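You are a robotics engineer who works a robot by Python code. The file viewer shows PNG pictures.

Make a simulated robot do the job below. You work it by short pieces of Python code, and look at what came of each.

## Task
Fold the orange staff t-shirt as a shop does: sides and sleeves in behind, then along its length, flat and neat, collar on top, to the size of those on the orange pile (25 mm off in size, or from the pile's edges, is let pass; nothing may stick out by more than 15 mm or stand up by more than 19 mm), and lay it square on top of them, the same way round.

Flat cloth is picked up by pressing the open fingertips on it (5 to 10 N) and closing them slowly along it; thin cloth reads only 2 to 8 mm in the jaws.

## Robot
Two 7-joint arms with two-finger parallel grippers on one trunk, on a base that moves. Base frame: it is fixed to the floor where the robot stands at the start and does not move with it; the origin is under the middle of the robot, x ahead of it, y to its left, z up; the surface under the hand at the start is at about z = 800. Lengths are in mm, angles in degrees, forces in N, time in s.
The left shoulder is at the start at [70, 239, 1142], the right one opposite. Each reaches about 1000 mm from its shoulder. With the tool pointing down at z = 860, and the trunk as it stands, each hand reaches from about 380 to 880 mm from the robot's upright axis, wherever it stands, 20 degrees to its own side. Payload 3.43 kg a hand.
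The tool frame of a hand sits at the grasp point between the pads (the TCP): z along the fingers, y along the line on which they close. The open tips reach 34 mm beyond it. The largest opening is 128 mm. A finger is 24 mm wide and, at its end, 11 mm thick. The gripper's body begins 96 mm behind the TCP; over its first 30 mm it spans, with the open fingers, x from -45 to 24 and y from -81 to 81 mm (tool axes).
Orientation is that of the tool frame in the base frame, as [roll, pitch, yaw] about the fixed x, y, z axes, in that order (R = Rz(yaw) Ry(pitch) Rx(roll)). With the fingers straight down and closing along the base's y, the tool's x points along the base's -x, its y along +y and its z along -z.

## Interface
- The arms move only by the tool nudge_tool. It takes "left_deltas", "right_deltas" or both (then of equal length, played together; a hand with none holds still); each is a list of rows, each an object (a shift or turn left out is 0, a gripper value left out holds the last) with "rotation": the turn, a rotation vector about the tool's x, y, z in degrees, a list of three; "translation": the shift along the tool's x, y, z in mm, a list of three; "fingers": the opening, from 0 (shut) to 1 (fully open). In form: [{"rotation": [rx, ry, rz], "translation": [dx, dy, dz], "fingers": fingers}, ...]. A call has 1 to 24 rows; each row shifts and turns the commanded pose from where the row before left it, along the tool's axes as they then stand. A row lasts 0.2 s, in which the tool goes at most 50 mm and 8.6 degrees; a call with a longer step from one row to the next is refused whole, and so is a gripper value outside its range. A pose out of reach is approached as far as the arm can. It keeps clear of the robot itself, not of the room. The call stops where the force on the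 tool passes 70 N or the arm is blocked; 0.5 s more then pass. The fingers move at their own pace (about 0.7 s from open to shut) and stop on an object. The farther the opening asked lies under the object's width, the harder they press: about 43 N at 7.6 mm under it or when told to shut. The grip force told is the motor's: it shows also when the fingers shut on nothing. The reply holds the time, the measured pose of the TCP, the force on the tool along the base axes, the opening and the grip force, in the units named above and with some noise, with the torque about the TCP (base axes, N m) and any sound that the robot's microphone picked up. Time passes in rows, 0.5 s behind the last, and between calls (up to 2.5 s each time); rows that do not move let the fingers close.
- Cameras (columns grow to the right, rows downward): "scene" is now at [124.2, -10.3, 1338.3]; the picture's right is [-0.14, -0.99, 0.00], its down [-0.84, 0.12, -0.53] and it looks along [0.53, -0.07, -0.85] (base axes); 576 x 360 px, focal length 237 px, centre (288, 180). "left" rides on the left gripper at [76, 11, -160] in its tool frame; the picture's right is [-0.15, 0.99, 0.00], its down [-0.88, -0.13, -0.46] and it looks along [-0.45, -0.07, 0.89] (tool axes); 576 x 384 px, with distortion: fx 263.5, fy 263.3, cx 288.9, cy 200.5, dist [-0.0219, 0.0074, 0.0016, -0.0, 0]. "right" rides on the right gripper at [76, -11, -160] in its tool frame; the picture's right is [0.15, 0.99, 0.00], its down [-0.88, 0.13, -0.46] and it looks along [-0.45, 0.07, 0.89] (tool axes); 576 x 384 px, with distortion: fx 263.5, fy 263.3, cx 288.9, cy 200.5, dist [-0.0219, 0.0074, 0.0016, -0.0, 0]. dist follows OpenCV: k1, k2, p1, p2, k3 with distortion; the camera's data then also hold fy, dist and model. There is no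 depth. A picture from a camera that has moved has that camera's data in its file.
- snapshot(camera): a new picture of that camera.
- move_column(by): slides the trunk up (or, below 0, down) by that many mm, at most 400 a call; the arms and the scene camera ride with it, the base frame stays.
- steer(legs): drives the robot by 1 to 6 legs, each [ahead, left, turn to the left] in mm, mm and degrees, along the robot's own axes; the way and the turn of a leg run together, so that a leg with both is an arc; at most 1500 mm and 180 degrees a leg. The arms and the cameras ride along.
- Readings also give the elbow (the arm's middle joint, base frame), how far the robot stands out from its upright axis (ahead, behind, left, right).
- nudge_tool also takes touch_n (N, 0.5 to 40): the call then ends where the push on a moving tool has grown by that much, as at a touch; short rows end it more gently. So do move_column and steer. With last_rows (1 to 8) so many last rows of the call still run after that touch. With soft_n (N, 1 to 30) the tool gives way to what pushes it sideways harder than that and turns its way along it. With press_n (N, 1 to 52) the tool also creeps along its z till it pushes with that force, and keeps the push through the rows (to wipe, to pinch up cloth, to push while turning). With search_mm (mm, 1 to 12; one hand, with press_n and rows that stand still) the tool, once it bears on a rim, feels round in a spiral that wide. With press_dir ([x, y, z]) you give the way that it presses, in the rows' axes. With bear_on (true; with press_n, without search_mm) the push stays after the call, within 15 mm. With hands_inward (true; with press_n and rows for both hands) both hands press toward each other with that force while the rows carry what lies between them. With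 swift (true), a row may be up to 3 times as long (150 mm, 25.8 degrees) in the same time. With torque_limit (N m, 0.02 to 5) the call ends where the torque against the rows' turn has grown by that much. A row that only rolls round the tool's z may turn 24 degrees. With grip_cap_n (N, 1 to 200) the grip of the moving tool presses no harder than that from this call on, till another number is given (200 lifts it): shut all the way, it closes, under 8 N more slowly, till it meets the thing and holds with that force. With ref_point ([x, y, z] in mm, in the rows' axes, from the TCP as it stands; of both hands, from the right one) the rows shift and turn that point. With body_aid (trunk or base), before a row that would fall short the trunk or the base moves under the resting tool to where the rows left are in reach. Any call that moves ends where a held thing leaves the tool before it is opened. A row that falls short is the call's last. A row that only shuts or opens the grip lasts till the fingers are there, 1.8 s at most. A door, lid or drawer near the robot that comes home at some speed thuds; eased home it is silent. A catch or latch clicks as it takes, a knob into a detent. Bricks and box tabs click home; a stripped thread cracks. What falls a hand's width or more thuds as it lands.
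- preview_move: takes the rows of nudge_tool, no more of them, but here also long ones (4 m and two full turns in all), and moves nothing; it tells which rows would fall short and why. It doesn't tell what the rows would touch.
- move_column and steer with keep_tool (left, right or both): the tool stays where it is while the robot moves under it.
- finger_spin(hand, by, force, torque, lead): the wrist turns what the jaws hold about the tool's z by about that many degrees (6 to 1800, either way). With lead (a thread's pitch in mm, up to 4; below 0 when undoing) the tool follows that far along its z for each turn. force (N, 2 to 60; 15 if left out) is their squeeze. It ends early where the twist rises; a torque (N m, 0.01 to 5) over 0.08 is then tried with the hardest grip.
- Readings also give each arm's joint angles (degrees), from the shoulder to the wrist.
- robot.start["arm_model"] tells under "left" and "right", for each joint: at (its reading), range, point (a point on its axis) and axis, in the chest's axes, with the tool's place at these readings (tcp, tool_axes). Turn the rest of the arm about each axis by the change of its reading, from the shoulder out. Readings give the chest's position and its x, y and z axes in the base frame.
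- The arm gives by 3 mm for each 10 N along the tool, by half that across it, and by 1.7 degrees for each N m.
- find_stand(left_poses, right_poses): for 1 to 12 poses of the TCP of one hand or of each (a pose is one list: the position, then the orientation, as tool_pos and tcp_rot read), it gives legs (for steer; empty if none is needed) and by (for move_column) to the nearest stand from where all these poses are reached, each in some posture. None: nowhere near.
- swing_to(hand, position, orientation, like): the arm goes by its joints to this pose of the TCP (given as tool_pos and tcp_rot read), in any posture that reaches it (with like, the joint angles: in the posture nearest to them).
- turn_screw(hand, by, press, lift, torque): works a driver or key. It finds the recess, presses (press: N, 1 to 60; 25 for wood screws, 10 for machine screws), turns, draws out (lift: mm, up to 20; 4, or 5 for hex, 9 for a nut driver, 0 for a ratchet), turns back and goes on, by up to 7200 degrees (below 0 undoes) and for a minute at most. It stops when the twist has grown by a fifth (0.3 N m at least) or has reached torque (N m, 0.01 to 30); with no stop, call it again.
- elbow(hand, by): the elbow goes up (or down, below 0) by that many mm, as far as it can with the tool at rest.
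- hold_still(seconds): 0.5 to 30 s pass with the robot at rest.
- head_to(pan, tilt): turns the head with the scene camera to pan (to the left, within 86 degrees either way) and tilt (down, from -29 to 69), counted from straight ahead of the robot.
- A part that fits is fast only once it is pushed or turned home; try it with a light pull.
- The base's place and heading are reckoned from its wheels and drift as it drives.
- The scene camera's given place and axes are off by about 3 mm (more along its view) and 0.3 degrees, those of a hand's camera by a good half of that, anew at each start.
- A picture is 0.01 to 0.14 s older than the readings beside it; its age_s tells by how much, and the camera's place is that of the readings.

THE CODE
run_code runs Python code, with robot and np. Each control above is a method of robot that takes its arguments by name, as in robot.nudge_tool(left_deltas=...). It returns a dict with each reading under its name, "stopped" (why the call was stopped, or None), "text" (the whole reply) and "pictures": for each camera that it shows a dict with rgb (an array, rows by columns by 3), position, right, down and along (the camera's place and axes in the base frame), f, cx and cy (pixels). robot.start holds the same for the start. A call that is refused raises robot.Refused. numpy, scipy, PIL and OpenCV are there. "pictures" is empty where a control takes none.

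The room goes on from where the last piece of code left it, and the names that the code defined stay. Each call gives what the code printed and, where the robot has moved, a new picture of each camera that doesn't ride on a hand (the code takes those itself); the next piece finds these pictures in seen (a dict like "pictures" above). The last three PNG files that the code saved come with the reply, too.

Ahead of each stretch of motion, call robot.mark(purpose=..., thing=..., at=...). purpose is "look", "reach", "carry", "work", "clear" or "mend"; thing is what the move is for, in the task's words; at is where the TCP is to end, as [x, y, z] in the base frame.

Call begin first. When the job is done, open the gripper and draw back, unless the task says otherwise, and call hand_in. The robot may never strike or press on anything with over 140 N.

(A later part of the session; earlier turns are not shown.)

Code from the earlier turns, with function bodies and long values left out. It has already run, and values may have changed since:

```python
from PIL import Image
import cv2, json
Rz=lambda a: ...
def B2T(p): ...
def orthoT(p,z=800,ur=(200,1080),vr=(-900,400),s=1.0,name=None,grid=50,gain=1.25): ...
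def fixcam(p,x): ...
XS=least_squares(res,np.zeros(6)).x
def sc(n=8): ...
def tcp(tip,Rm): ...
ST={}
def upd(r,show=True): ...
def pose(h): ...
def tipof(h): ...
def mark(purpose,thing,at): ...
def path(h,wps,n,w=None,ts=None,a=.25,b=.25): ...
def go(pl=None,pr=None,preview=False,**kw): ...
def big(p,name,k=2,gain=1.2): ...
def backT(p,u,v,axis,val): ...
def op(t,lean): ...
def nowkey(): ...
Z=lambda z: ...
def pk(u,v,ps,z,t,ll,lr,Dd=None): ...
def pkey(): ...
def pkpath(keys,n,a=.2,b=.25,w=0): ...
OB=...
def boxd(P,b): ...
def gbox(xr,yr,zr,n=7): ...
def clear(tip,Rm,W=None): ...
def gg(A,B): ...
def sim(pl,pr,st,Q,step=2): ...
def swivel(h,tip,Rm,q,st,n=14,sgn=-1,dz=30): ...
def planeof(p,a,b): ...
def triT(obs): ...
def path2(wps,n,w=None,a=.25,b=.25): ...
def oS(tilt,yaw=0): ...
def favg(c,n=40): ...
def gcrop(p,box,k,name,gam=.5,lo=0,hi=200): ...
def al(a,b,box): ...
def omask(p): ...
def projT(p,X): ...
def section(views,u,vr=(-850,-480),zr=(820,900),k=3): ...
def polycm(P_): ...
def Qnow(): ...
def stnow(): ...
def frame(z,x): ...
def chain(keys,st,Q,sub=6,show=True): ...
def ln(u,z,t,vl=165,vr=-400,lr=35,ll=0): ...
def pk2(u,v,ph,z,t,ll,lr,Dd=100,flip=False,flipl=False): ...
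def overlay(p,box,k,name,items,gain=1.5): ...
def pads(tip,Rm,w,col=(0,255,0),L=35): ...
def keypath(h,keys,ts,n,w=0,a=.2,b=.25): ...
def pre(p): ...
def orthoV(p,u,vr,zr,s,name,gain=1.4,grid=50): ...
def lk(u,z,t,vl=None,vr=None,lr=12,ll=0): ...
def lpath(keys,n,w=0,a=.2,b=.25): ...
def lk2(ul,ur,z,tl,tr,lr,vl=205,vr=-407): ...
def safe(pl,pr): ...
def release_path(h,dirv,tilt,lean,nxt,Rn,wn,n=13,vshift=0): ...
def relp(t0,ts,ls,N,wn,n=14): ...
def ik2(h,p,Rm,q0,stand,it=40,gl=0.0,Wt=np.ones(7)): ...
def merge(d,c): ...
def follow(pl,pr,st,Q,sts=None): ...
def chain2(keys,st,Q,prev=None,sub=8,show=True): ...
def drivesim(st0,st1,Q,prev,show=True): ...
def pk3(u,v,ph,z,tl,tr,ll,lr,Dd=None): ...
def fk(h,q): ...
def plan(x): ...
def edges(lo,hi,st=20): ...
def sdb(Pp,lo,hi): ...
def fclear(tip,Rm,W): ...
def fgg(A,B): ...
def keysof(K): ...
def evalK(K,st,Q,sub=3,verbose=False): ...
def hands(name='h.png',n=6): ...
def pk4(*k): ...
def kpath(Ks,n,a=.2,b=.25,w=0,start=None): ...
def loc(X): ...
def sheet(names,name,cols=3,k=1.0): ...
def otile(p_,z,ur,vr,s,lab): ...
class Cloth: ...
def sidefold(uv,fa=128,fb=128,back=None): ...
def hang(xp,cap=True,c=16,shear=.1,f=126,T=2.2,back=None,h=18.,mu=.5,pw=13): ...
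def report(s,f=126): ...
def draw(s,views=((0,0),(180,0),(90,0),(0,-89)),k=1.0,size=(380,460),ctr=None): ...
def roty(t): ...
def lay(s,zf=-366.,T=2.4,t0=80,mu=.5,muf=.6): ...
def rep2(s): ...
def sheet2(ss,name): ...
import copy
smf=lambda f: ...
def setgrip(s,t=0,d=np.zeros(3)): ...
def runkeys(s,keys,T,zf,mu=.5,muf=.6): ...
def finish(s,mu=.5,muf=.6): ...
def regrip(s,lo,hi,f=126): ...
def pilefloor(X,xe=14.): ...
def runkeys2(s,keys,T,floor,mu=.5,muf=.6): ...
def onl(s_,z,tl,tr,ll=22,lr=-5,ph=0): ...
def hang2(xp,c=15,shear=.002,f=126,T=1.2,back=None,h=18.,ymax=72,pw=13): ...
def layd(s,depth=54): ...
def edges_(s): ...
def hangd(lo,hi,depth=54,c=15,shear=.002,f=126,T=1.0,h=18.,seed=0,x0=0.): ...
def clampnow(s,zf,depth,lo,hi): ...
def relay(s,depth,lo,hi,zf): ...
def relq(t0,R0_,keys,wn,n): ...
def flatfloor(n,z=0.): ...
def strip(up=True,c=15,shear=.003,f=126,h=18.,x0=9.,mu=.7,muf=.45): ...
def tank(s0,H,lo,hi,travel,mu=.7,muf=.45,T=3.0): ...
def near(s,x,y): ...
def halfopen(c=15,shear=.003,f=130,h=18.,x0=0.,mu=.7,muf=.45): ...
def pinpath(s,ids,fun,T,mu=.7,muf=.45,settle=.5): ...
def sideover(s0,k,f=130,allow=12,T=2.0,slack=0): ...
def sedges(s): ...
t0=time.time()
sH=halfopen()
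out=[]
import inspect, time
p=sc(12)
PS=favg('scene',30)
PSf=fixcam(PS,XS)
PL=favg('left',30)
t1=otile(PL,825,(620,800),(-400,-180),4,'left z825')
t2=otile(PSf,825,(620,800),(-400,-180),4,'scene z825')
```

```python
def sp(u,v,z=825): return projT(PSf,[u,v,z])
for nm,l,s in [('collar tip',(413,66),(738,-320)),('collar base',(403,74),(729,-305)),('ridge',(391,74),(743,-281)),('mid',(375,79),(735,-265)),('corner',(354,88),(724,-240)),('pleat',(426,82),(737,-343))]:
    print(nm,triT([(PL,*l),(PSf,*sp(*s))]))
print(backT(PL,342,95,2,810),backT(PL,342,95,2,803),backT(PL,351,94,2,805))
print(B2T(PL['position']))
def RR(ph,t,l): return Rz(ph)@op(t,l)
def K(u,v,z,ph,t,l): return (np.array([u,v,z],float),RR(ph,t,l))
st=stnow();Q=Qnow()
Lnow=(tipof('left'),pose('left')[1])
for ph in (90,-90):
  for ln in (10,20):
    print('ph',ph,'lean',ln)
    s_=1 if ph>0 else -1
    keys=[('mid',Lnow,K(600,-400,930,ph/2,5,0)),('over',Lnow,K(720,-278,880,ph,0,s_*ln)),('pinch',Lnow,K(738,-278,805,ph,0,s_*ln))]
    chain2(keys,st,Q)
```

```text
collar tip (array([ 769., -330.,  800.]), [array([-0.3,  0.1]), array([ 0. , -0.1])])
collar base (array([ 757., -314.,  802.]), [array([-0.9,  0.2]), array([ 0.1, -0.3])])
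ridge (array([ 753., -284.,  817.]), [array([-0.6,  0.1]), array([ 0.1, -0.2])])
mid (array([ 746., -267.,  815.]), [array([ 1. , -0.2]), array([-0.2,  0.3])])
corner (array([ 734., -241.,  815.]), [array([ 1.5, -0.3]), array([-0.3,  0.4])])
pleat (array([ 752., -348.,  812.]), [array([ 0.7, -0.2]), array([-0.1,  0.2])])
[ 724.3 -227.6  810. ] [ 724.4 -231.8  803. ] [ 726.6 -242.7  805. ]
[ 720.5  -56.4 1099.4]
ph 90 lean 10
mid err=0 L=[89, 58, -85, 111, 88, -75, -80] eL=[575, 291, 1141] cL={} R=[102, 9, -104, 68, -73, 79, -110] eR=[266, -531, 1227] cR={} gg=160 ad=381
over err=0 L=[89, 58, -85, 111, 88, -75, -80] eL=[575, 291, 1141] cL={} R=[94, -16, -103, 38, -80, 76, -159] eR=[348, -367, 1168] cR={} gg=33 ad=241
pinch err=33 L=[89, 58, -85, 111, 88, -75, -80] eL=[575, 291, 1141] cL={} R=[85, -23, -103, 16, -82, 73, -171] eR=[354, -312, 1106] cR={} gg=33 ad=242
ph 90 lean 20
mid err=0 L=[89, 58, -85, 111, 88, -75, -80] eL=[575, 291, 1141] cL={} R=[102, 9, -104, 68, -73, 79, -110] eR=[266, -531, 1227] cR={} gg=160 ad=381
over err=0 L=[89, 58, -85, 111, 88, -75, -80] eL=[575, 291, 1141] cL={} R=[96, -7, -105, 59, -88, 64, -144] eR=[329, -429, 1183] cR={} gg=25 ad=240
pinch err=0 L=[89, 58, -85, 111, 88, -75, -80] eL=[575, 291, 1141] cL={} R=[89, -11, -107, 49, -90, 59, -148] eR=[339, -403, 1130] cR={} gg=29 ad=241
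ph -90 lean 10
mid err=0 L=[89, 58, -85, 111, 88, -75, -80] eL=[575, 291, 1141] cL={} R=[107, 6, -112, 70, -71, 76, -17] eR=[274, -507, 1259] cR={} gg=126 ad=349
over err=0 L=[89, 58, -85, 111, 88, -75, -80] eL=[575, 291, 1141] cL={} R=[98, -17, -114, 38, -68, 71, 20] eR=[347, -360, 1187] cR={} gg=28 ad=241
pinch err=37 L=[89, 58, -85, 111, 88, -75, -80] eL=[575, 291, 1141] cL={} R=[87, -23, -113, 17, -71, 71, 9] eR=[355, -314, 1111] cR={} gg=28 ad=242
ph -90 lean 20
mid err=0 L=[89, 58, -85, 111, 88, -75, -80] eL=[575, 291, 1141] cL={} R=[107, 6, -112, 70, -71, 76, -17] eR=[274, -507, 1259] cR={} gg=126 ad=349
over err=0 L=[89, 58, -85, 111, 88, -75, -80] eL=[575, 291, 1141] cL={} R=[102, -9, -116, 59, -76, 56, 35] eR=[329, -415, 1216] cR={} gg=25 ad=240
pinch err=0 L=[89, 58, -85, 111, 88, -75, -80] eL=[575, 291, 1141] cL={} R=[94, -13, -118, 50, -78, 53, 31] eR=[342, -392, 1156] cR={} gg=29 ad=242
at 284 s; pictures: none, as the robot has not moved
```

```python
def seq(vB=60,lnR=25,tR=10,vh=-340,tL=45,lL=-25):
    Lw=K(640,-90,930,-85,25,-5)
    return [('mid',Lw,K(600,-340,930,50,5,10)),
     ('over',Lw,K(722,-283,870,102,0,lnR)),('pinch',Lw,K(747,-281,806,102,0,lnR)),
     ('up',Lw,K(680,-330,920,70,0,15)),('wait',Lw,K(500,-400,1040,0,10,0)),
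     ('Lpinch',K(713,-245,806,-90,25,-10),K(500,-400,1040,0,10,0)),
     ('rise',K(740,-300,980,-90,60,-20),K(330,-440,1150,-50,10,0)),
     ('hang',K(830,vh,1150,-90,88,lL),K(215,vh-90,1260,-90,20,0)),
     ('lay1',K(840,(vh+vB)/2,990,-90,65,lL),K(215,(vh-90+vB)/2,1040,-90,15,0)),
     ('lay2',K(845,vB,815,-90,tL,lL),K(212,vB,815,-90,tR,0))]
def moved(st0,st1,P):
    d=Rz(st1[2]-st0[2]);c0=np.array([st0[0],st0[1],st0[3]]);c1=np.array([st1[0],st1[1],st1[3]])
    return (c1+d@(P[0]-c0),d@P[1])
Pn=((tipof('left'),pose('left')[1]),(tipof('right'),pose('right')[1]))
for s1 in [(-60,60,-25,1143),(-30,100,-35,1143),(-60,130,-25,1143),(-40,60,-15,1143)]:
    print('==',s1)
    prev=tuple(moved(st,s1,x) for x in Pn)
    chain2(seq(),s1,Qnow(),prev,sub=6)
big(robot.start['pictures']['scene'],'s.png',2)
```

```text
== (-60, 60, -25, 1143)
mid err=0 L=[89, 43, -84, 99, 86, -70, -92] eL=[523, 347, 1141] cL={} R=[103, 17, -107, 71, -81, 73, -112] eR=[234, -444, 1232] cR={} gg=140 ad=354
over err=0 L=[89, 43, -84, 99, 86, -70, -92] eL=[523, 347, 1141] cL={} R=[92, 7, -101, 51, -85, 58, -172] eR=[284, -384, 1153] cR={} gg=107 ad=331
pinch err=47 L=[89, 43, -84, 99, 86, -70, -92] eL=[523, 347, 1141] cL={} R=[84, 0, -95, 36, -90, 57, -172] eR=[302, -337, 1095] cR={} gg=109 ad=335
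up err=0 L=[89, 43, -84, 99, 86, -70, -92] eL=[523, 347, 1141] cL={} R=[96, 6, -99, 50, -89, 76, -141] eR=[284, -379, 1186] cR={} gg=112 ad=326
wait err=0 L=[89, 43, -84, 99, 86, -70, -92] eL=[523, 347, 1141] cL={} R=[109, 33, -96, 85, -79, 87, -63] eR=[141, -523, 1264] cR={} gg=136 ad=343
Lpinch err=0 L=[80, 19, -87, 64, 80, -59, -107] eL=[522, 172, 1076] cL={} R=[109, 33, -96, 85, -79, 87, -63] eR=[141, -523, 1264] cR={} gg=193 ad=429
rise err=0 L=[79, 27, -76, 79, 67, -35, -88] eL=[529, 235, 1075] cL={} R=[127, 47, -98, 104, -71, 101, -9] eR=[11, -558, 1330] cR={} gg=221 ad=452
hang err=0 L=[80, 19, -64, 58, 88, -17, -108] eL=[524, 174, 1088] cL={'grip-shelf': 9, 'wrist-shelf': 41, 'fore-shelf': 40} R=[147, 45, -105, 108, -61, 115, 32] eR=[-53, -518, 1413] cR={} gg=361 ad=479
lay1 err=0 L=[75, 42, -70, 76, 88, -29, -113] eL=[516, 345, 1065] cL={'grip-shelf': 23} R=[136, 19, -105, 136, -58, 77, 78] eR=[121, -410, 1438] cR={} gg=412 ad=411
lay2 err=8 L=[65, 55, -73, 76, 94, -34, -134] eL=[472, 445, 1038] cL={} R=[111, -23, -110, 123, -83, 65, 115] eR=[313, -161, 1269] cR={} gg=406 ad=187
== (-30, 100, -35, 1143)
mid err=0 L=[89, 53, -84, 109, 83, -71, -81] eL=[583, 357, 1142] cL={} R=[102, 8, -105, 63, -79, 74, -121] eR=[220, -400, 1223] cR={} gg=140 ad=354
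over err=57 L=[89, 53, -84, 109, 83, -71, -81] eL=[583, 357, 1142] cL={} R=[89, -4, -94, 41, -86, 62, -172] eR=[273, -330, 1134] cR={} gg=107 ad=331
pinch err=152 L=[89, 53, -84, 109, 83, -71, -81] eL=[583, 357, 1142] cL={} R=[82, -17, -87, 12, -88, 60, -172] eR=[304, -237, 1091] cR={} gg=109 ad=333
up err=74 L=[89, 53, -84, 109, 83, -71, -81] eL=[583, 357, 1142] cL={} R=[94, -5, -94, 38, -91, 77, -151] eR=[277, -322, 1174] cR={} gg=112 ad=326
wait err=0 L=[89, 53, -84, 109, 83, -71, -81] eL=[583, 357, 1142] cL={} R=[105, 24, -90, 77, -81, 89, -71] eR=[129, -477, 1249] cR={} gg=136 ad=343
Lpinch err=0 L=[80, 31, -88, 77, 75, -59, -94] eL=[585, 194, 1079] cL={} R=[105, 24, -90, 77, -81, 89, -71] eR=[129, -477, 1249] cR={} gg=193 ad=429
rise err=0 L=[78, 38, -76, 90, 54, -39, -71] eL=[589, 252, 1076] cL={} R=[120, 40, -92, 97, -74, 101, -17] eR=[-6, -513, 1320] cR={} gg=221 ad=452
hang err=0 L=[78, 32, -65, 74, 50, -18, -68] eL=[587, 207, 1079] cL={'grip-shelf': 9, 'wrist-shelf': 41, 'fore-shelf': 40} R=[139, 41, -97, 103, -67, 115, 24] eR=[-71, -478, 1401] cR={} gg=361 ad=479
lay1 err=0 L=[78, 56, -81, 90, 70, -23, -86] eL=[573, 383, 1097] cL={'grip-shelf': 23} R=[130, 19, -98, 135, -62, 83, 73] eR=[90, -411, 1407] cR={} gg=412 ad=407
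lay2 err=12 L=[72, 70, -90, 91, 84, -23, -113] eL=[526, 483, 1089] cL={} R=[104, -23, -107, 127, -88, 73, 113] eR=[308, -188, 1231] cR={} gg=406 ad=174
== (-60, 130, -25, 1143)
mid err=0 L=[89, 34, -84, 92, 85, -70, -90] eL=[533, 350, 1142] cL={} R=[102, 20, -107, 65, -80, 74, -121] eR=[219, -395, 1224] cR={} gg=140 ad=354
over err=55 L=[89, 34, -84, 92, 85, -70, -90] eL=[533, 350, 1142] cL={} R=[89, 10, -94, 44, -86, 61, -172] eR=[274, -332, 1135] cR={} gg=107 ad=331
pinch err=121 L=[89, 34, -84, 92, 85, -70, -90] eL=[533, 350, 1142] cL={} R=[82, 0, -87, 24, -89, 60, -172] eR=[301, -266, 1088] cR={} gg=109 ad=335
up err=62 L=[89, 34, -84, 92, 85, -70, -90] eL=[533, 350, 1142] cL={} R=[94, 8, -95, 42, -91, 77, -151] eR=[277, -325, 1174] cR={} gg=112 ad=326
wait err=0 L=[89, 34, -84, 92, 85, -70, -90] eL=[533, 350, 1142] cL={} R=[105, 36, -92, 77, -82, 90, -73] eR=[128, -468, 1242] cR={} gg=136 ad=343
Lpinch err=0 L=[80, 7, -86, 48, 82, -59, -112] eL=[499, 160, 1076] cL={} R=[105, 36, -92, 77, -82, 90, -73] eR=[128, -468, 1242] cR={} gg=193 ad=429
rise err=0 L=[80, 18, -78, 68, 68, -34, -90] eL=[522, 233, 1083] cL={} R=[121, 51, -93, 97, -77, 106, -19] eR=[0, -505, 1297] cR={} gg=221 ad=452
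hang err=0 L=[81, 7, -58, 42, 96, -18, -125] eL=[501, 158, 1097] cL={'grip-shelf': 9, 'wrist-shelf': 41, 'fore-shelf': 40} R=[149, 49, -111, 103, -68, 115, 21] eR=[-76, -463, 1396] cR={} gg=361 ad=479
lay1 err=0 L=[77, 34, -73, 70, 84, -28, -109] eL=[527, 354, 1070] cL={'grip-shelf': 23} R=[136, 30, -110, 137, -62, 81, 70] eR=[74, -399, 1418] cR={} gg=412 ad=472
lay2 err=0 L=[69, 49, -78, 75, 87, -33, -125] eL=[494, 469, 1040] cL={} R=[114, -17, -116, 131, -87, 59, 115] eR=[303, -136, 1297] cR={} gg=406 ad=242
== (-40, 60, -15, 1143)
mid err=0 L=[89, 29, -84, 93, 87, -70, -94] eL=[514, 345, 1141] cL={} R=[107, 34, -111, 87, -84, 73, -103] eR=[256, -489, 1244] cR={} gg=140 ad=354
over err=0 L=[89, 29, -84, 93, 87, -70, -94] eL=[514, 345, 1141] cL={} R=[96, 26, -107, 73, -90, 55, -158] eR=[309, -446, 1178] cR={} gg=107 ad=331
pinch err=0 L=[89, 29, -84, 93, 87, -70, -94] eL=[514, 345, 1141] cL={} R=[90, 22, -107, 64, -90, 51, -162] eR=[328, -419, 1135] cR={} gg=109 ad=335
up err=0 L=[89, 29, -84, 93, 87, -70, -94] eL=[514, 345, 1141] cL={} R=[103, 25, -110, 72, -86, 71, -129] eR=[306, -437, 1227] cR={} gg=112 ad=326
wait err=0 L=[89, 29, -84, 93, 87, -70, -94] eL=[514, 345, 1141] cL={} R=[121, 48, -111, 98, -75, 82, -59] eR=[149, -547, 1293] cR={} gg=136 ad=343
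Lpinch err=0 L=[80, 4, -87, 54, 82, -60, -112] eL=[498, 160, 1074] cL={} R=[121, 48, -111, 98, -75, 82, -59] eR=[149, -547, 1293] cR={} gg=193 ad=429
rise err=0 L=[79, 13, -77, 71, 70, -35, -94] eL=[511, 228, 1074] cL={} R=[144, 60, -114, 113, -68, 101, -6] eR=[20, -573, 1329] cR={} gg=221 ad=452
hang err=0 L=[80, 2, -58, 48, 95, -20, -124] eL=[498, 152, 1085] cL={'grip-shelf': 9, 'wrist-shelf': 41, 'fore-shelf': 40} R=[168, 53, -125, 115, -56, 115, 33] eR=[-49, -524, 1412] cR={} gg=361 ad=479
lay1 err=16 L=[75, 27, -69, 70, 88, -32, -117] eL=[506, 336, 1055] cL={'grip-shelf': 23} R=[152, 23, -119, 144, -51, 66, 78] eR=[125, -377, 1496] cR={} gg=412 ad=439
lay2 err=31 L=[67, 41, -73, 72, 90, -38, -135] eL=[466, 441, 1021] cL={} R=[121, -23, -116, 130, -81, 50, 126] eR=[338, -87, 1332] cR={} gg=406 ad=210
at 284 s; pictures: s.png
```

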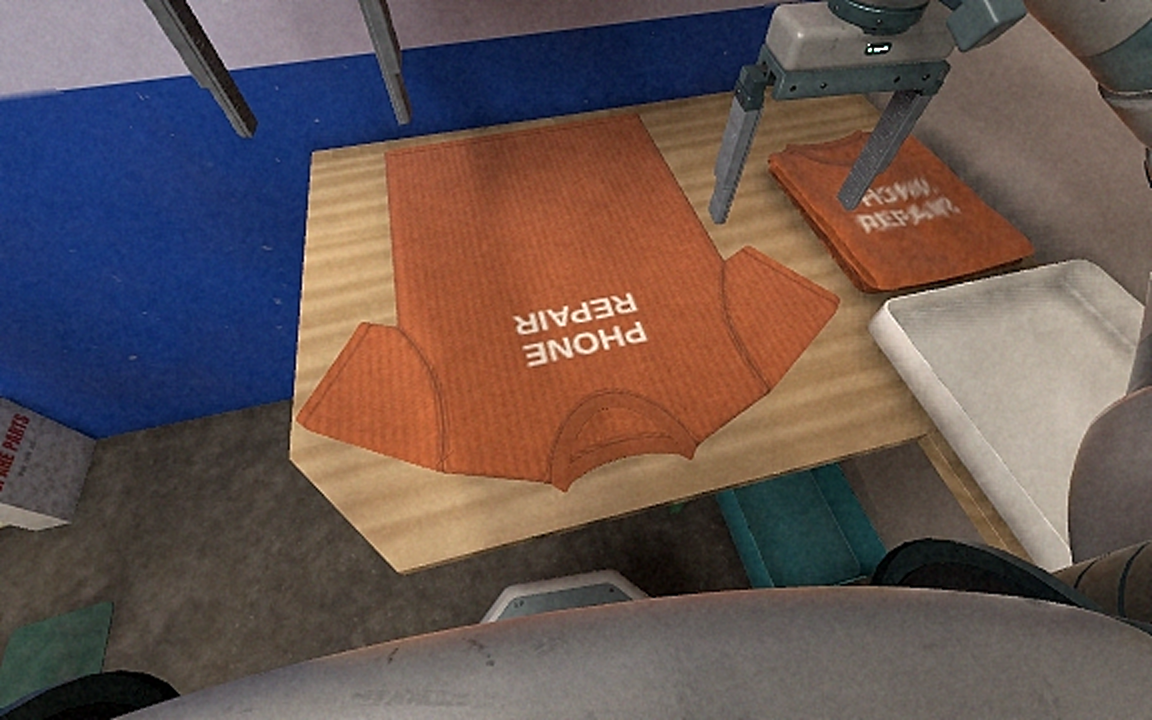

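```python
p0=robot.start['pictures']['scene']
for nm,x,y in [('box',49,219),('box2',35,261),('green',56,300),('green2',52,335)]: print(nm,np.round(backT(p0,x,y,2,0)))
s=seq()
s[1]=('over',s[1][1],K(722,-283,870,100,0,22));s[2]=('pinch',s[2][1],K(747,-281,806,100,0,22))
s[7]=('hang',K(830,-340,1145,-90,88,-25),K(215,-420,1240,-90,30,0))
Qh,prevh,_=chain2(s[:8],st,Qnow(),sub=6)
res=[]
import itertools
for s1 in [(-110,60,-20,1143),(-110,140,-25,1143),(-80,180,-35,1143),(-60,260,-45,1143),(-100,240,-35,1143),(-20,330,-55,1143)]:
    print('==',s1)
    Q1=drivesim(st,s1,Qh,prevh)
    for vB,ln in [(90,0),(90,20)]:
        ks=[('lay1',K(840,(-340+vB)/2,990,-90,65,-25),K(215,(-420+vB)/2,1040,-90,20,ln/2)),('lay2',K(845,vB,815,-90,45,-25),K(212,vB,815,-90,15,ln))]
        _,_,o=chain2(ks,s1,Q1,prevh,sub=6,show=False);r=o[-1]
        print(vB,ln,'err',[x['err'] for x in o],r['L'],r['R'],r['eR'],'ad',r['ad'],o[0]['cL'])
```

```text
box [1029. 1235.    0.]
box2 [ 775. 1243.    0.]
green [ 536. 1082.    0.]
green2 [ 378. 1063.    0.]
mid err=0 L=[88, 67, -83, 121, 87, -70, -88] eL=[544, 352, 1142] cL={} R=[105, 7, -106, 81, -82, 72, -98] eR=[272, -514, 1250] cR={} gg=140 ad=354
over err=0 L=[88, 67, -83, 121, 87, -70, -88] eL=[544, 352, 1142] cL={} R=[94, -4, -104, 60, -88, 60, -155] eR=[322, -448, 1171] cR={} gg=105 ad=326
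pinch err=0 L=[88, 67, -83, 121, 87, -70, -88] eL=[544, 352, 1142] cL={} R=[88, -9, -105, 48, -89, 57, -162] eR=[336, -413, 1122] cR={} gg=107 ad=328
up err=0 L=[88, 67, -83, 121, 87, -70, -88] eL=[544, 352, 1142] cL={} R=[101, -3, -105, 63, -84, 72, -126] eR=[313, -454, 1221] cR={} gg=111 ad=325
wait err=0 L=[88, 67, -83, 121, 87, -70, -88] eL=[544, 352, 1142] cL={} R=[117, 22, -104, 96, -72, 77, -51] eR=[171, -585, 1324] cR={} gg=136 ad=343
Lpinch err=0 L=[79, 45, -88, 97, 73, -59, -91] eL=[597, 197, 1082] cL={} R=[117, 22, -104, 96, -72, 77, -51] eR=[171, -585, 1324] cR={} gg=193 ad=429
rise err=0 L=[75, 52, -75, 107, 57, -38, -72] eL=[584, 251, 1078] cL={} R=[139, 35, -108, 114, -59, 87, 0] eR=[24, -600, 1415] cR={} gg=221 ad=452
hang err=0 L=[74, 46, -63, 92, 52, -20, -65] eL=[593, 208, 1068] cL={'grip-shelf': 14} R=[162, 27, -114, 122, -50, 98, 42] eR=[-48, -494, 1516] cR={} gg=358 ad=479
== (-110, 60, -20, 1143)
drive err=0 L=[85, -2, -45, 17, 119, -32, -163] eL=[425, 76, 1132] cL={'grip-shelf': 14} R=[158, 38, -125, 113, -64, 105, 34] eR=[-69, -469, 1464] cR={} gg=431 ad=477
90 0 err [0, 19] [67, 42, -69, 55, 104, -42, -154] [109, -23, -111, 112, -77, 71, 108] [284, -130, 1257] ad 169 {'grip-shelf': 27}
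90 20 err [0, 8] [67, 42, -69, 55, 104, -42, -154] [107, -23, -117, 98, -54, 71, 86] [288, -132, 1245] ad 198 {'grip-shelf': 27}
== (-110, 140, -25, 1143)
drive err=85 L=[86, -7, -29, 14, 107, -31, -162] eL=[412, 90, 1144] cL={'grip-shelf': 14, 'fore-shelf': 32} R=[153, 40, -126, 105, -72, 103, 22] eR=[-98, -409, 1445] cR={} gg=431 ad=474
90 0 err [1685, 1750] [170, -23, -27, 2, 93, -115, -172] [119, -23, -118, 119, -76, 58, 103] [244, -75, 1318] ad 240 {'grip-shelf': 27}
90 20 err [1685, 1750] [170, -23, -27, 2, 93, -115, -172] [112, -21, -121, 104, -53, 66, 78] [261, -100, 1277] ad 314 {'grip-shelf': 27}
== (-80, 180, -35, 1143)
drive err=0 L=[83, 16, -66, 41, 104, -14, -125] eL=[509, 168, 1109] cL={'grip-shelf': 14} R=[148, 35, -122, 99, -74, 99, 14] eR=[-115, -357, 1447] cR={} gg=431 ad=479
90 0 err [0, 3] [76, 61, -94, 78, 95, -24, -123] [115, -23, -114, 122, -82, 63, 101] [240, -98, 1296] ad 212 {'grip-shelf': 27}
90 20 err [0, 1] [76, 61, -94, 78, 95, -24, -123] [111, -23, -118, 106, -58, 68, 77] [248, -105, 1270] ad 250 {'grip-shelf': 27}
== (-60, 260, -45, 1143)
drive err=0 L=[88, 24, -83, 45, 76, -5, -82] eL=[548, 198, 1136] cL={'grip-shelf': 14} R=[140, 28, -120, 86, -77, 93, 0] eR=[-121, -269, 1434] cR={} gg=431 ad=479
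90 0 err [0, 0] [74, 70, -93, 87, 72, -23, -97] [117, -20, -117, 126, -87, 61, 93] [197, -86, 1308] ad 237 {'grip-shelf': 27}
90 20 err [0, 0] [74, 70, -93, 87, 72, -23, -97] [112, -22, -119, 109, -62, 69, 69] [209, -87, 1276] ad 273 {'grip-shelf': 27}
== (-100, 240, -35, 1143)
drive err=231 L=[94, -8, -17, 2, 114, -30, -172] eL=[401, 101, 1203] cL={'grip-shelf': 14, 'fore-shelf': 8} R=[144, 35, -124, 90, -78, 97, 5] eR=[-120, -309, 1432] cR={} gg=431 ad=473
90 0 err [14, 0] [57, 49, -54, 69, 76, -42, -125] [115, -16, -119, 124, -84, 62, 95] [208, -89, 1305] ad 262 {'grip-shelf': 27}
90 20 err [14, 0] [57, 49, -54, 69, 76, -42, -125] [110, -16, -121, 107, -60, 70, 72] [219, -95, 1270] ad 287 {'grip-shelf': 27}
== (-20, 330, -55, 1143)
drive err=0 L=[78, 30, -58, 55, 39, -18, -65] eL=[592, 211, 1081] cL={'grip-shelf': 14} R=[134, 21, -117, 71, -79, 89, -14] eR=[-104, -188, 1417] cR={} gg=431 ad=479
90 0 err [0, 0] [55, 79, -73, 98, 51, -29, -75] [114, -15, -118, 130, -93, 64, 86] [156, -91, 1296] ad 260 {'grip-shelf': 27}
90 20 err [0, 0] [55, 79, -73, 98, 51, -29, -75] [112, -19, -119, 112, -68, 71, 64] [177, -71, 1276] ad 282 {'grip-shelf': 27}
at 284 s; pictures: none, as the robot has not moved
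```

```python
R1=RR(101,0,22)
pr=path('right',[K(600,-405,930,48,5,10),K(708,-296,878,96,0,21),(np.array([735.,-283,842]),R1)],19,40,a=.2,b=.3)
pl=path('left',[K(655,-95,920,-88,25,-8)],19,44)
Q,r=follow(pl,pr,stnow(),Qnow());print(r)
if safe(pl,pr):
    mark('reach','orange staff t-shirt',tcp([747,-281,808],R1))
    go(pl,pr)
PL=favg('left',12);PR=favg('right',12)
im=np.hstack([PL['rgb'],PR['rgb']]);Image.fromarray(np.clip(cv2.resize(im,None,fx=1.5,fy=1.5,interpolation=cv2.INTER_CUBIC)*1.2,0,255).astype(np.uint8)).save('h.png')
t1=otile(PL,815,(660,820),(-380,-180),4,'left z815');t2=otile(PR,815,(660,820),(-380,-180),4,'right z815')
Image.fromarray(np.hstack([t1,t2])).save('o.png')
```

```text
{'err': 0, 'L': [87, 67, -84, 119, 84, -69, -91], 'eL': [547, 347, 1138], 'cL': {}, 'R': [91, -6, -104, 55, -88, 59, -159], 'eR': [329, -434, 1148], 'cR': {}, 'gg': 100, 'ad': 319}
max step {'left_deltas': (np.float64(2.5), np.float64(0.9)), 'right_deltas': (np.float64(26.7), np.float64(6.8))}
every row is in reach
max step {'left_deltas': (np.float64(2.5), np.float64(0.9)), 'right_deltas': (np.float64(26.7), np.float64(6.8))}
t 288.7 stopped None
left tip [654.7 -94.8 919.6] z [ 0.2 -0.4 -0.9] y [ 0.  -0.9  0.4] F [0.9 1.  1.2] w 44.0 g 0.0 q [ 87  67 -83 121  84 -69 -90] elb [ 544.  349. 1138.]
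right tip [ 734.  -281.7  841.8] z [ 0.4  0.1 -0.9] y [-0.2  1.  -0. ] F [3.1 2.8 7.2] w 40.3 g 0.2 q [  92   -6 -103   57  -90   59 -158] elb [ 326. -442. 1149.]
base [-2.8, -41.2, -25.0] chest [3.0, -43.4, 1142.5]
  > left joints allow a turn about the tool's z of: [80.0, -260.0]
  > right joints allow a turn about the tool's z of: [330.0, -10.0]
  > stops so far: 1
at 289 s; pictures: scene, h.png, _t.png, o.png
```

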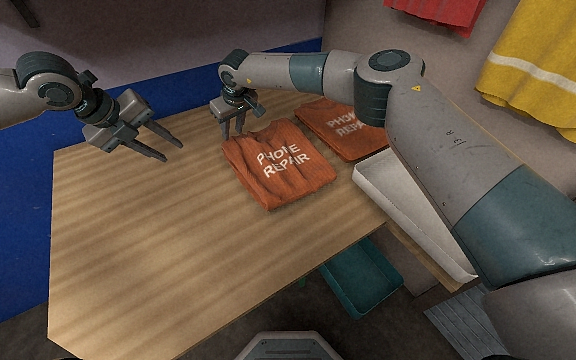

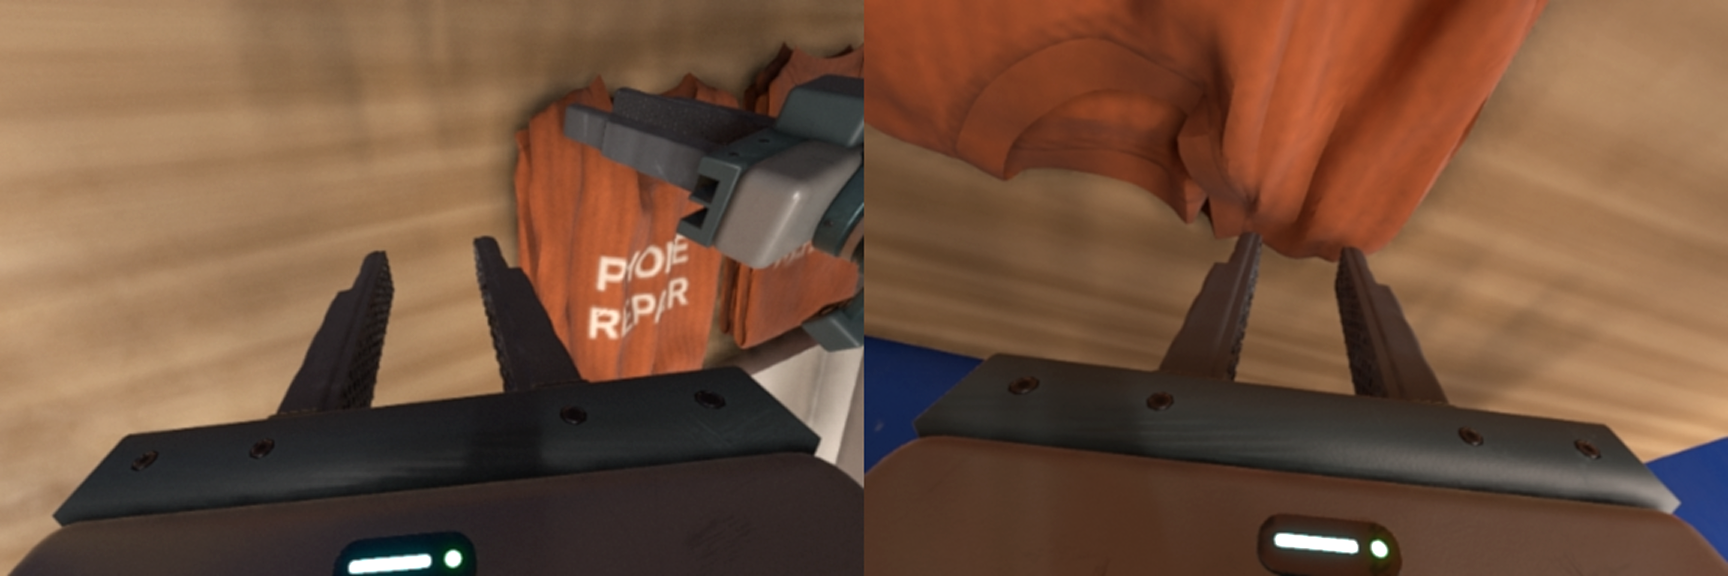

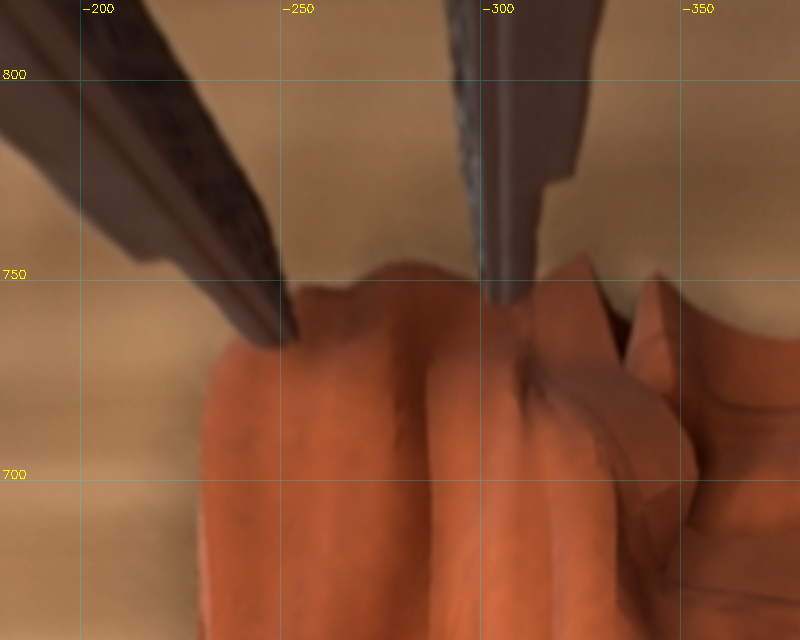

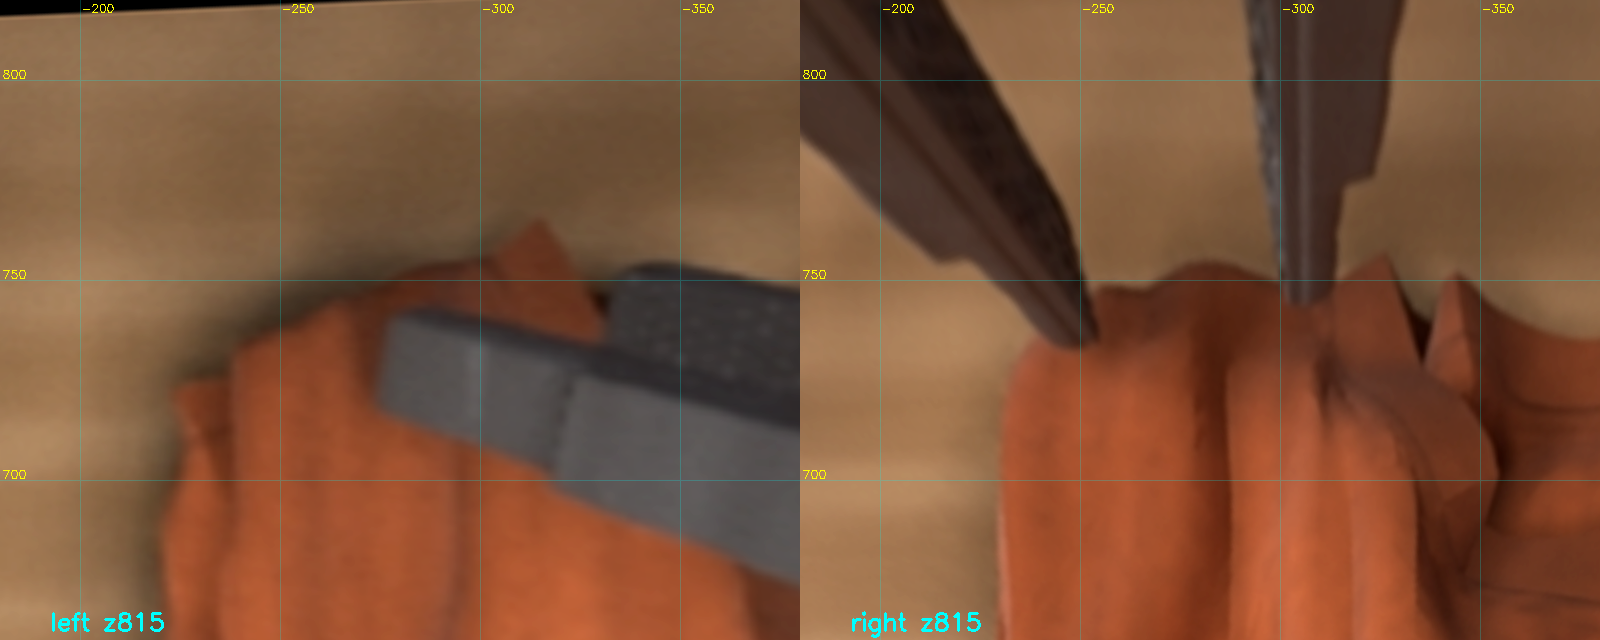

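```python
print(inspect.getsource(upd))
r_=robot.snapshot(camera='scene');print(r_['text'][:1500])
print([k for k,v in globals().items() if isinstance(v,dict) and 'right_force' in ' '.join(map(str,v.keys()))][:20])
print({k:v for k,v in ST.items() if 'force' in k or 'torque' in k})
```

```text
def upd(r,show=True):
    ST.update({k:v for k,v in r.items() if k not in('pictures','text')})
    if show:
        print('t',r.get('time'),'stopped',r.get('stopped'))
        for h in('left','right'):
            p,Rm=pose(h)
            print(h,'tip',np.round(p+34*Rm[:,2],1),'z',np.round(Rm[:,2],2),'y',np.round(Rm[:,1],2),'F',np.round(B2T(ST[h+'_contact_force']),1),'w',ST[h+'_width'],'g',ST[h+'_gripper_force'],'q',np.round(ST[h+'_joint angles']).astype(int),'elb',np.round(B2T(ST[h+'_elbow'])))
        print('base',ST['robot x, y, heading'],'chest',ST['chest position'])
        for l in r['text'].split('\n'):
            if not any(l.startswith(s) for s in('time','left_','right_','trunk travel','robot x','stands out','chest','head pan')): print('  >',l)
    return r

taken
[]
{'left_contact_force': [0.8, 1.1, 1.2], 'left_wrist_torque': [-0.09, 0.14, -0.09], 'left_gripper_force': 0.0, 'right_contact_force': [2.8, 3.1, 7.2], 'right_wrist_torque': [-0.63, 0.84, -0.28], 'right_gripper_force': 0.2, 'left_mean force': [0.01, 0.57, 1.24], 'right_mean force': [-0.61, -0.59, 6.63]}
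at 289 s; pictures: none, as the robot has not moved
```

```python
t=np.array([743.,-279.5,813])
pr=path('right',[(t,R1)],5,40,a=.2,b=.4)+[(t,R1,40)]*2
if safe(None,pr):
    go(None,pr,touch_n=5)
print(ST['right_mean force'],ST['right_wrist_torque'])
PL=favg('left',8);PR=favg('right',8)
t1=otile(PL,808,(660,820),(-380,-180),4,'left z808');t2=otile(PR,808,(660,820),(-380,-180),4,'right z808')
Image.fromarray(np.hstack([t1,t2])).save('o.png')
```

```text
max step {'right_deltas': (np.float64(7.7), np.float64(0.1))}
every row is in reach
max step {'right_deltas': (np.float64(7.7), np.float64(0.1))}
t 290.6 stopped None
left tip [654.6 -94.7 919.6] z [ 0.2 -0.4 -0.9] y [ 0.  -0.9  0.4] F [1.  1.3 1.6] w 44.0 g 0.1 q [ 87  67 -83 121  84 -69 -90] elb [ 544.  349. 1138.]
right tip [ 742.8 -279.7  812.6] z [ 0.4  0.1 -0.9] y [-0.2  1.  -0. ] F [-0.6  0.1  0.8] w 40.3 g 0.1 q [  89   -8 -104   53  -90   58 -160] elb [ 332. -428. 1128.]
base [-2.8, -41.2, -25.0] chest [2.9, -43.4, 1142.5]
  > right joints allow a turn about the tool's z of: [330.0, -10.0]
  > stops so far: 1
[-0.5, -0.05, 0.45] [-0.02, -0.05, -0.02]
at 291 s; pictures: scene, _t.png, o.png
```

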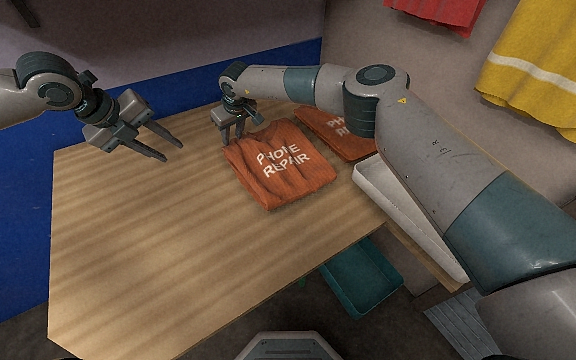

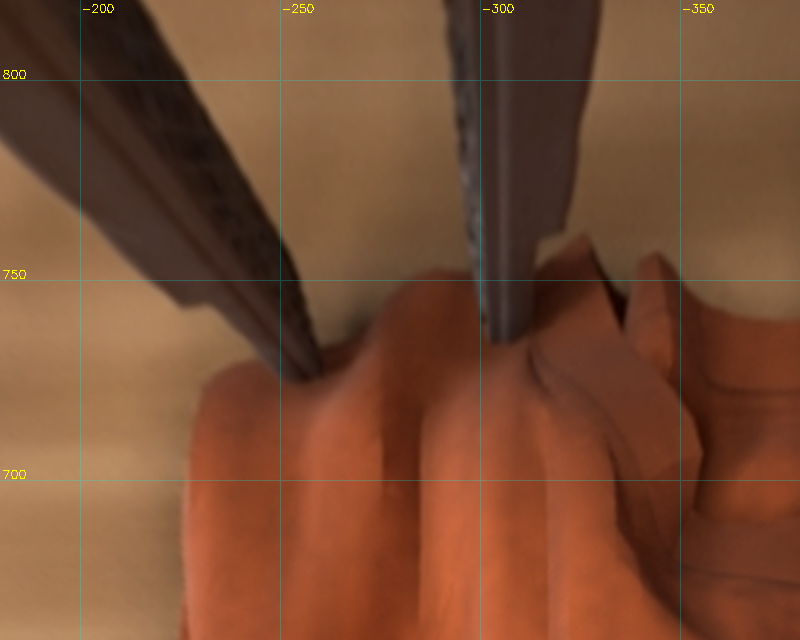

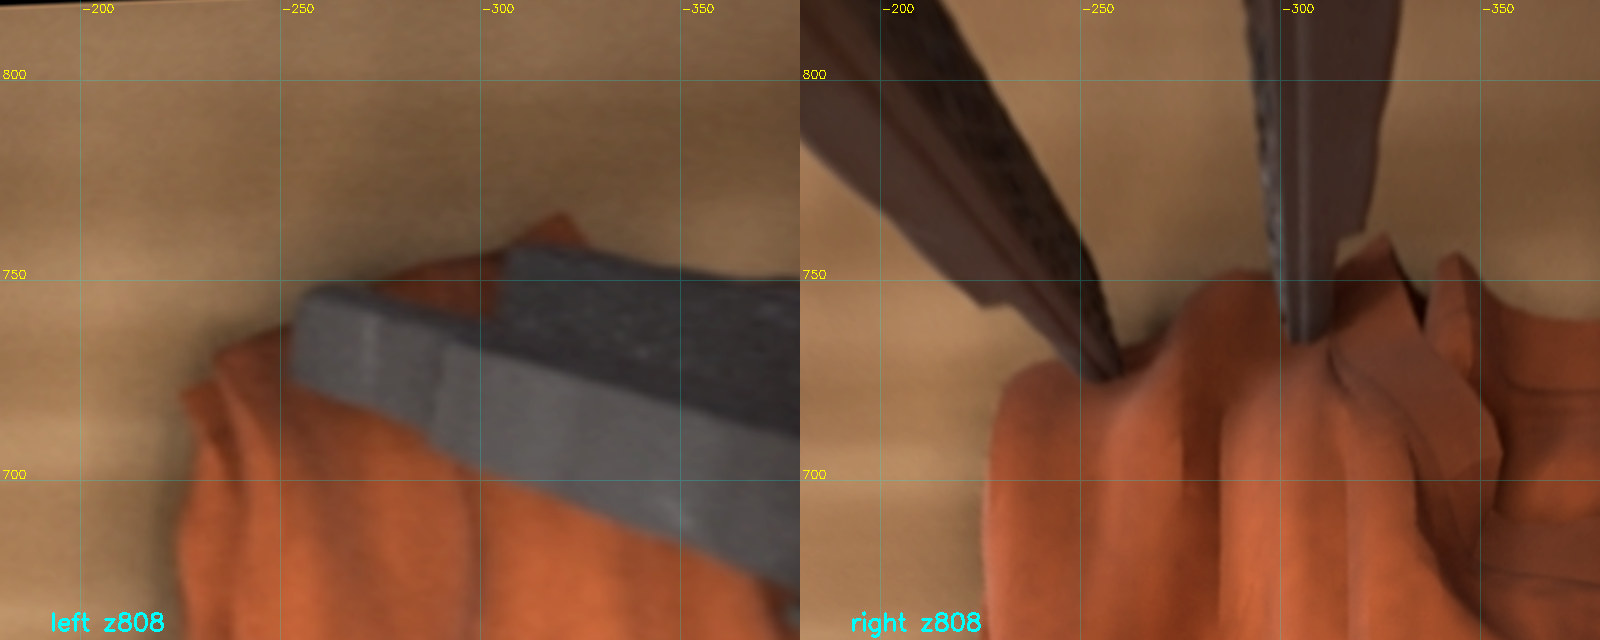

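```python
rows=[{'fingers':40/128}]*4+[{'fingers':w/128} for w in (36,32,28,24,20,16,13)]+[{'fingers':0.0}]*3
upd(robot.nudge_tool(right_deltas=rows,press_n=7))
PL=favg('left',8);PR=favg('right',8)
t1=otile(PL,808,(660,820),(-380,-180),4,'left z808');t2=otile(PR,808,(660,820),(-380,-180),4,'right z808')
Image.fromarray(np.hstack([t1,t2])).save('o.png')
```

```text
t 299.0 stopped None
left tip [654.4 -94.7 919.8] z [ 0.2 -0.4 -0.9] y [ 0.  -0.9  0.4] F [1.8 0.6 1.2] w 44.0 g 0.1 q [ 87  67 -83 120  84 -69 -90] elb [ 544.  349. 1138.]
right tip [ 746.9 -280.   806.3] z [ 0.4  0.1 -0.9] y [-0.2  1.  -0. ] F [-0.8 -1.8  6.9] w 4.4 g 6.3 q [  88   -9 -103   50  -90   58 -162] elb [ 334. -418. 1121.]
base [-2.8, -41.2, -25.0] chest [2.2, -43.3, 1142.5]
  > right joints allow a turn about the tool's z of: [330.0, -10.0]
  > stops so far: 1
at 299 s; pictures: scene, _t.png, o.png
```

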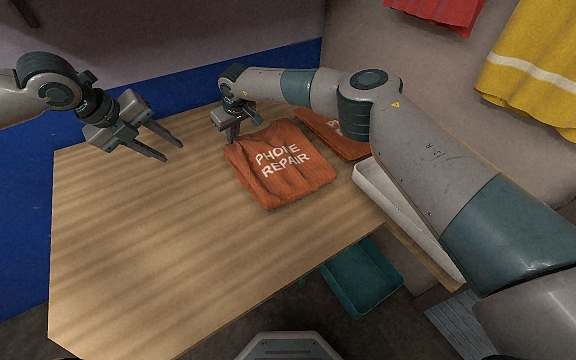

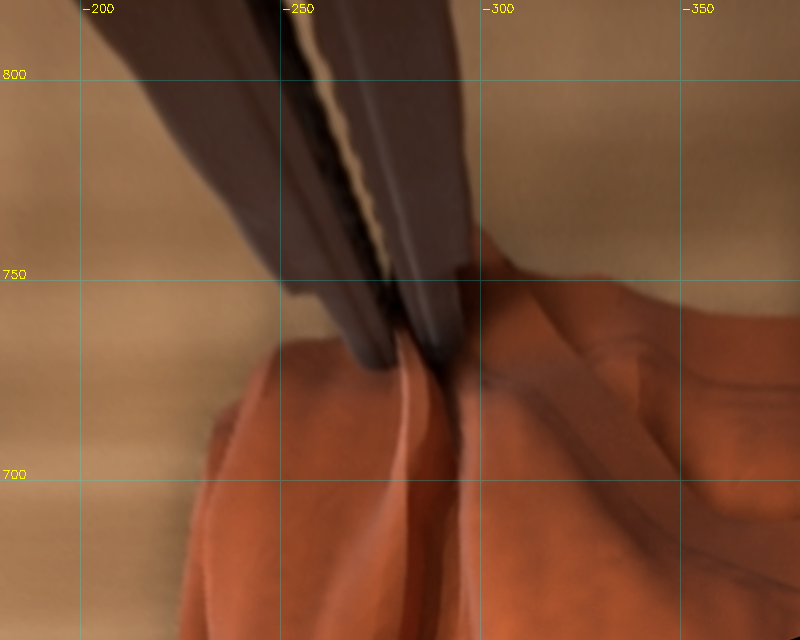

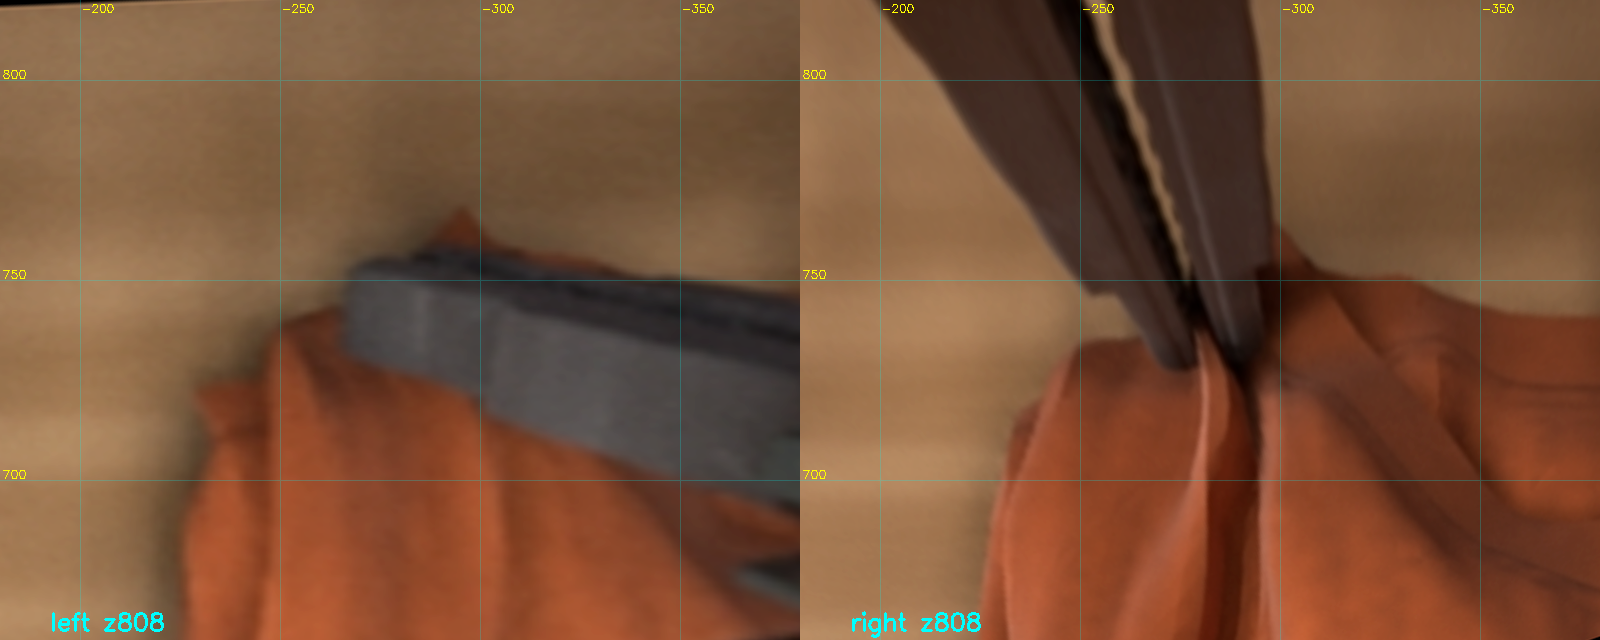

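```python
upd(robot.nudge_tool(right_deltas=[{'fingers':0.0}]))
```

```text
t 299.3 stopped None
left tip [654.4 -94.7 919.8] z [ 0.2 -0.4 -0.9] y [ 0.  -0.9  0.4] F [1.8 0.3 1. ] w 44.0 g 0.1 q [ 87  67 -83 120  84 -69 -90] elb [ 544.  349. 1138.]
right tip [ 746.9 -280.   806.3] z [ 0.4  0.1 -0.9] y [-0.2  1.  -0. ] F [-0.7 -1.5  7. ] w 4.4 g 6.7 q [  88   -9 -103   50  -90   58 -162] elb [ 334. -418. 1121.]
base [-2.8, -41.2, -25.0] chest [2.2, -43.3, 1142.5]
  > right joints allow a turn about the tool's z of: [330.0, -10.0]
  > stops so far: 1
at 299 s; pictures: scene
```

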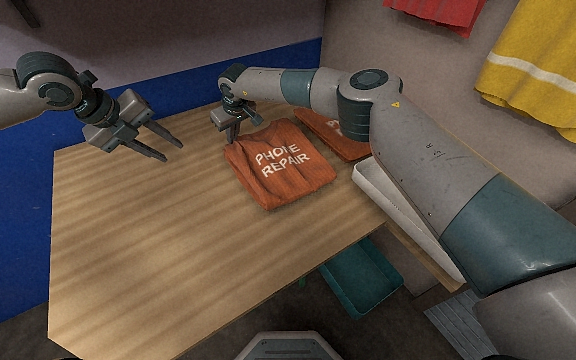

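```python
upd(robot.nudge_tool(right_deltas=[{'fingers':12.5/128},{'fingers':0.0},{'fingers':0.0}]))
PL=favg('left',8);PR=favg('right',8)
t1=otile(PL,808,(660,820),(-380,-180),4,'left z808');t2=otile(PR,808,(660,820),(-380,-180),4,'right z808')
Image.fromarray(np.hstack([t1,t2])).save('o.png')
```

```text
t 306.3 stopped None
left tip [654.6 -94.6 919.6] z [ 0.2 -0.4 -0.9] y [ 0.  -0.9  0.4] F [0.8 0.5 0.8] w 44.0 g 0.1 q [ 87  67 -83 121  84 -69 -90] elb [ 544.  349. 1138.]
right tip [ 747.3 -280.4  807.1] z [ 0.4  0.1 -0.9] y [-0.2  1.  -0. ] F [-0.6 -0.1  0.3] w 4.4 g 7.0 q [  88   -9 -103   50  -90   58 -162] elb [ 335. -418. 1122.]
base [-2.8, -41.2, -25.0] chest [2.8, -43.3, 1142.5]
  > right joints allow a turn about the tool's z of: [330.0, -10.0]
  > stops so far: 1
at 306 s; pictures: scene, _t.png, o.png
```

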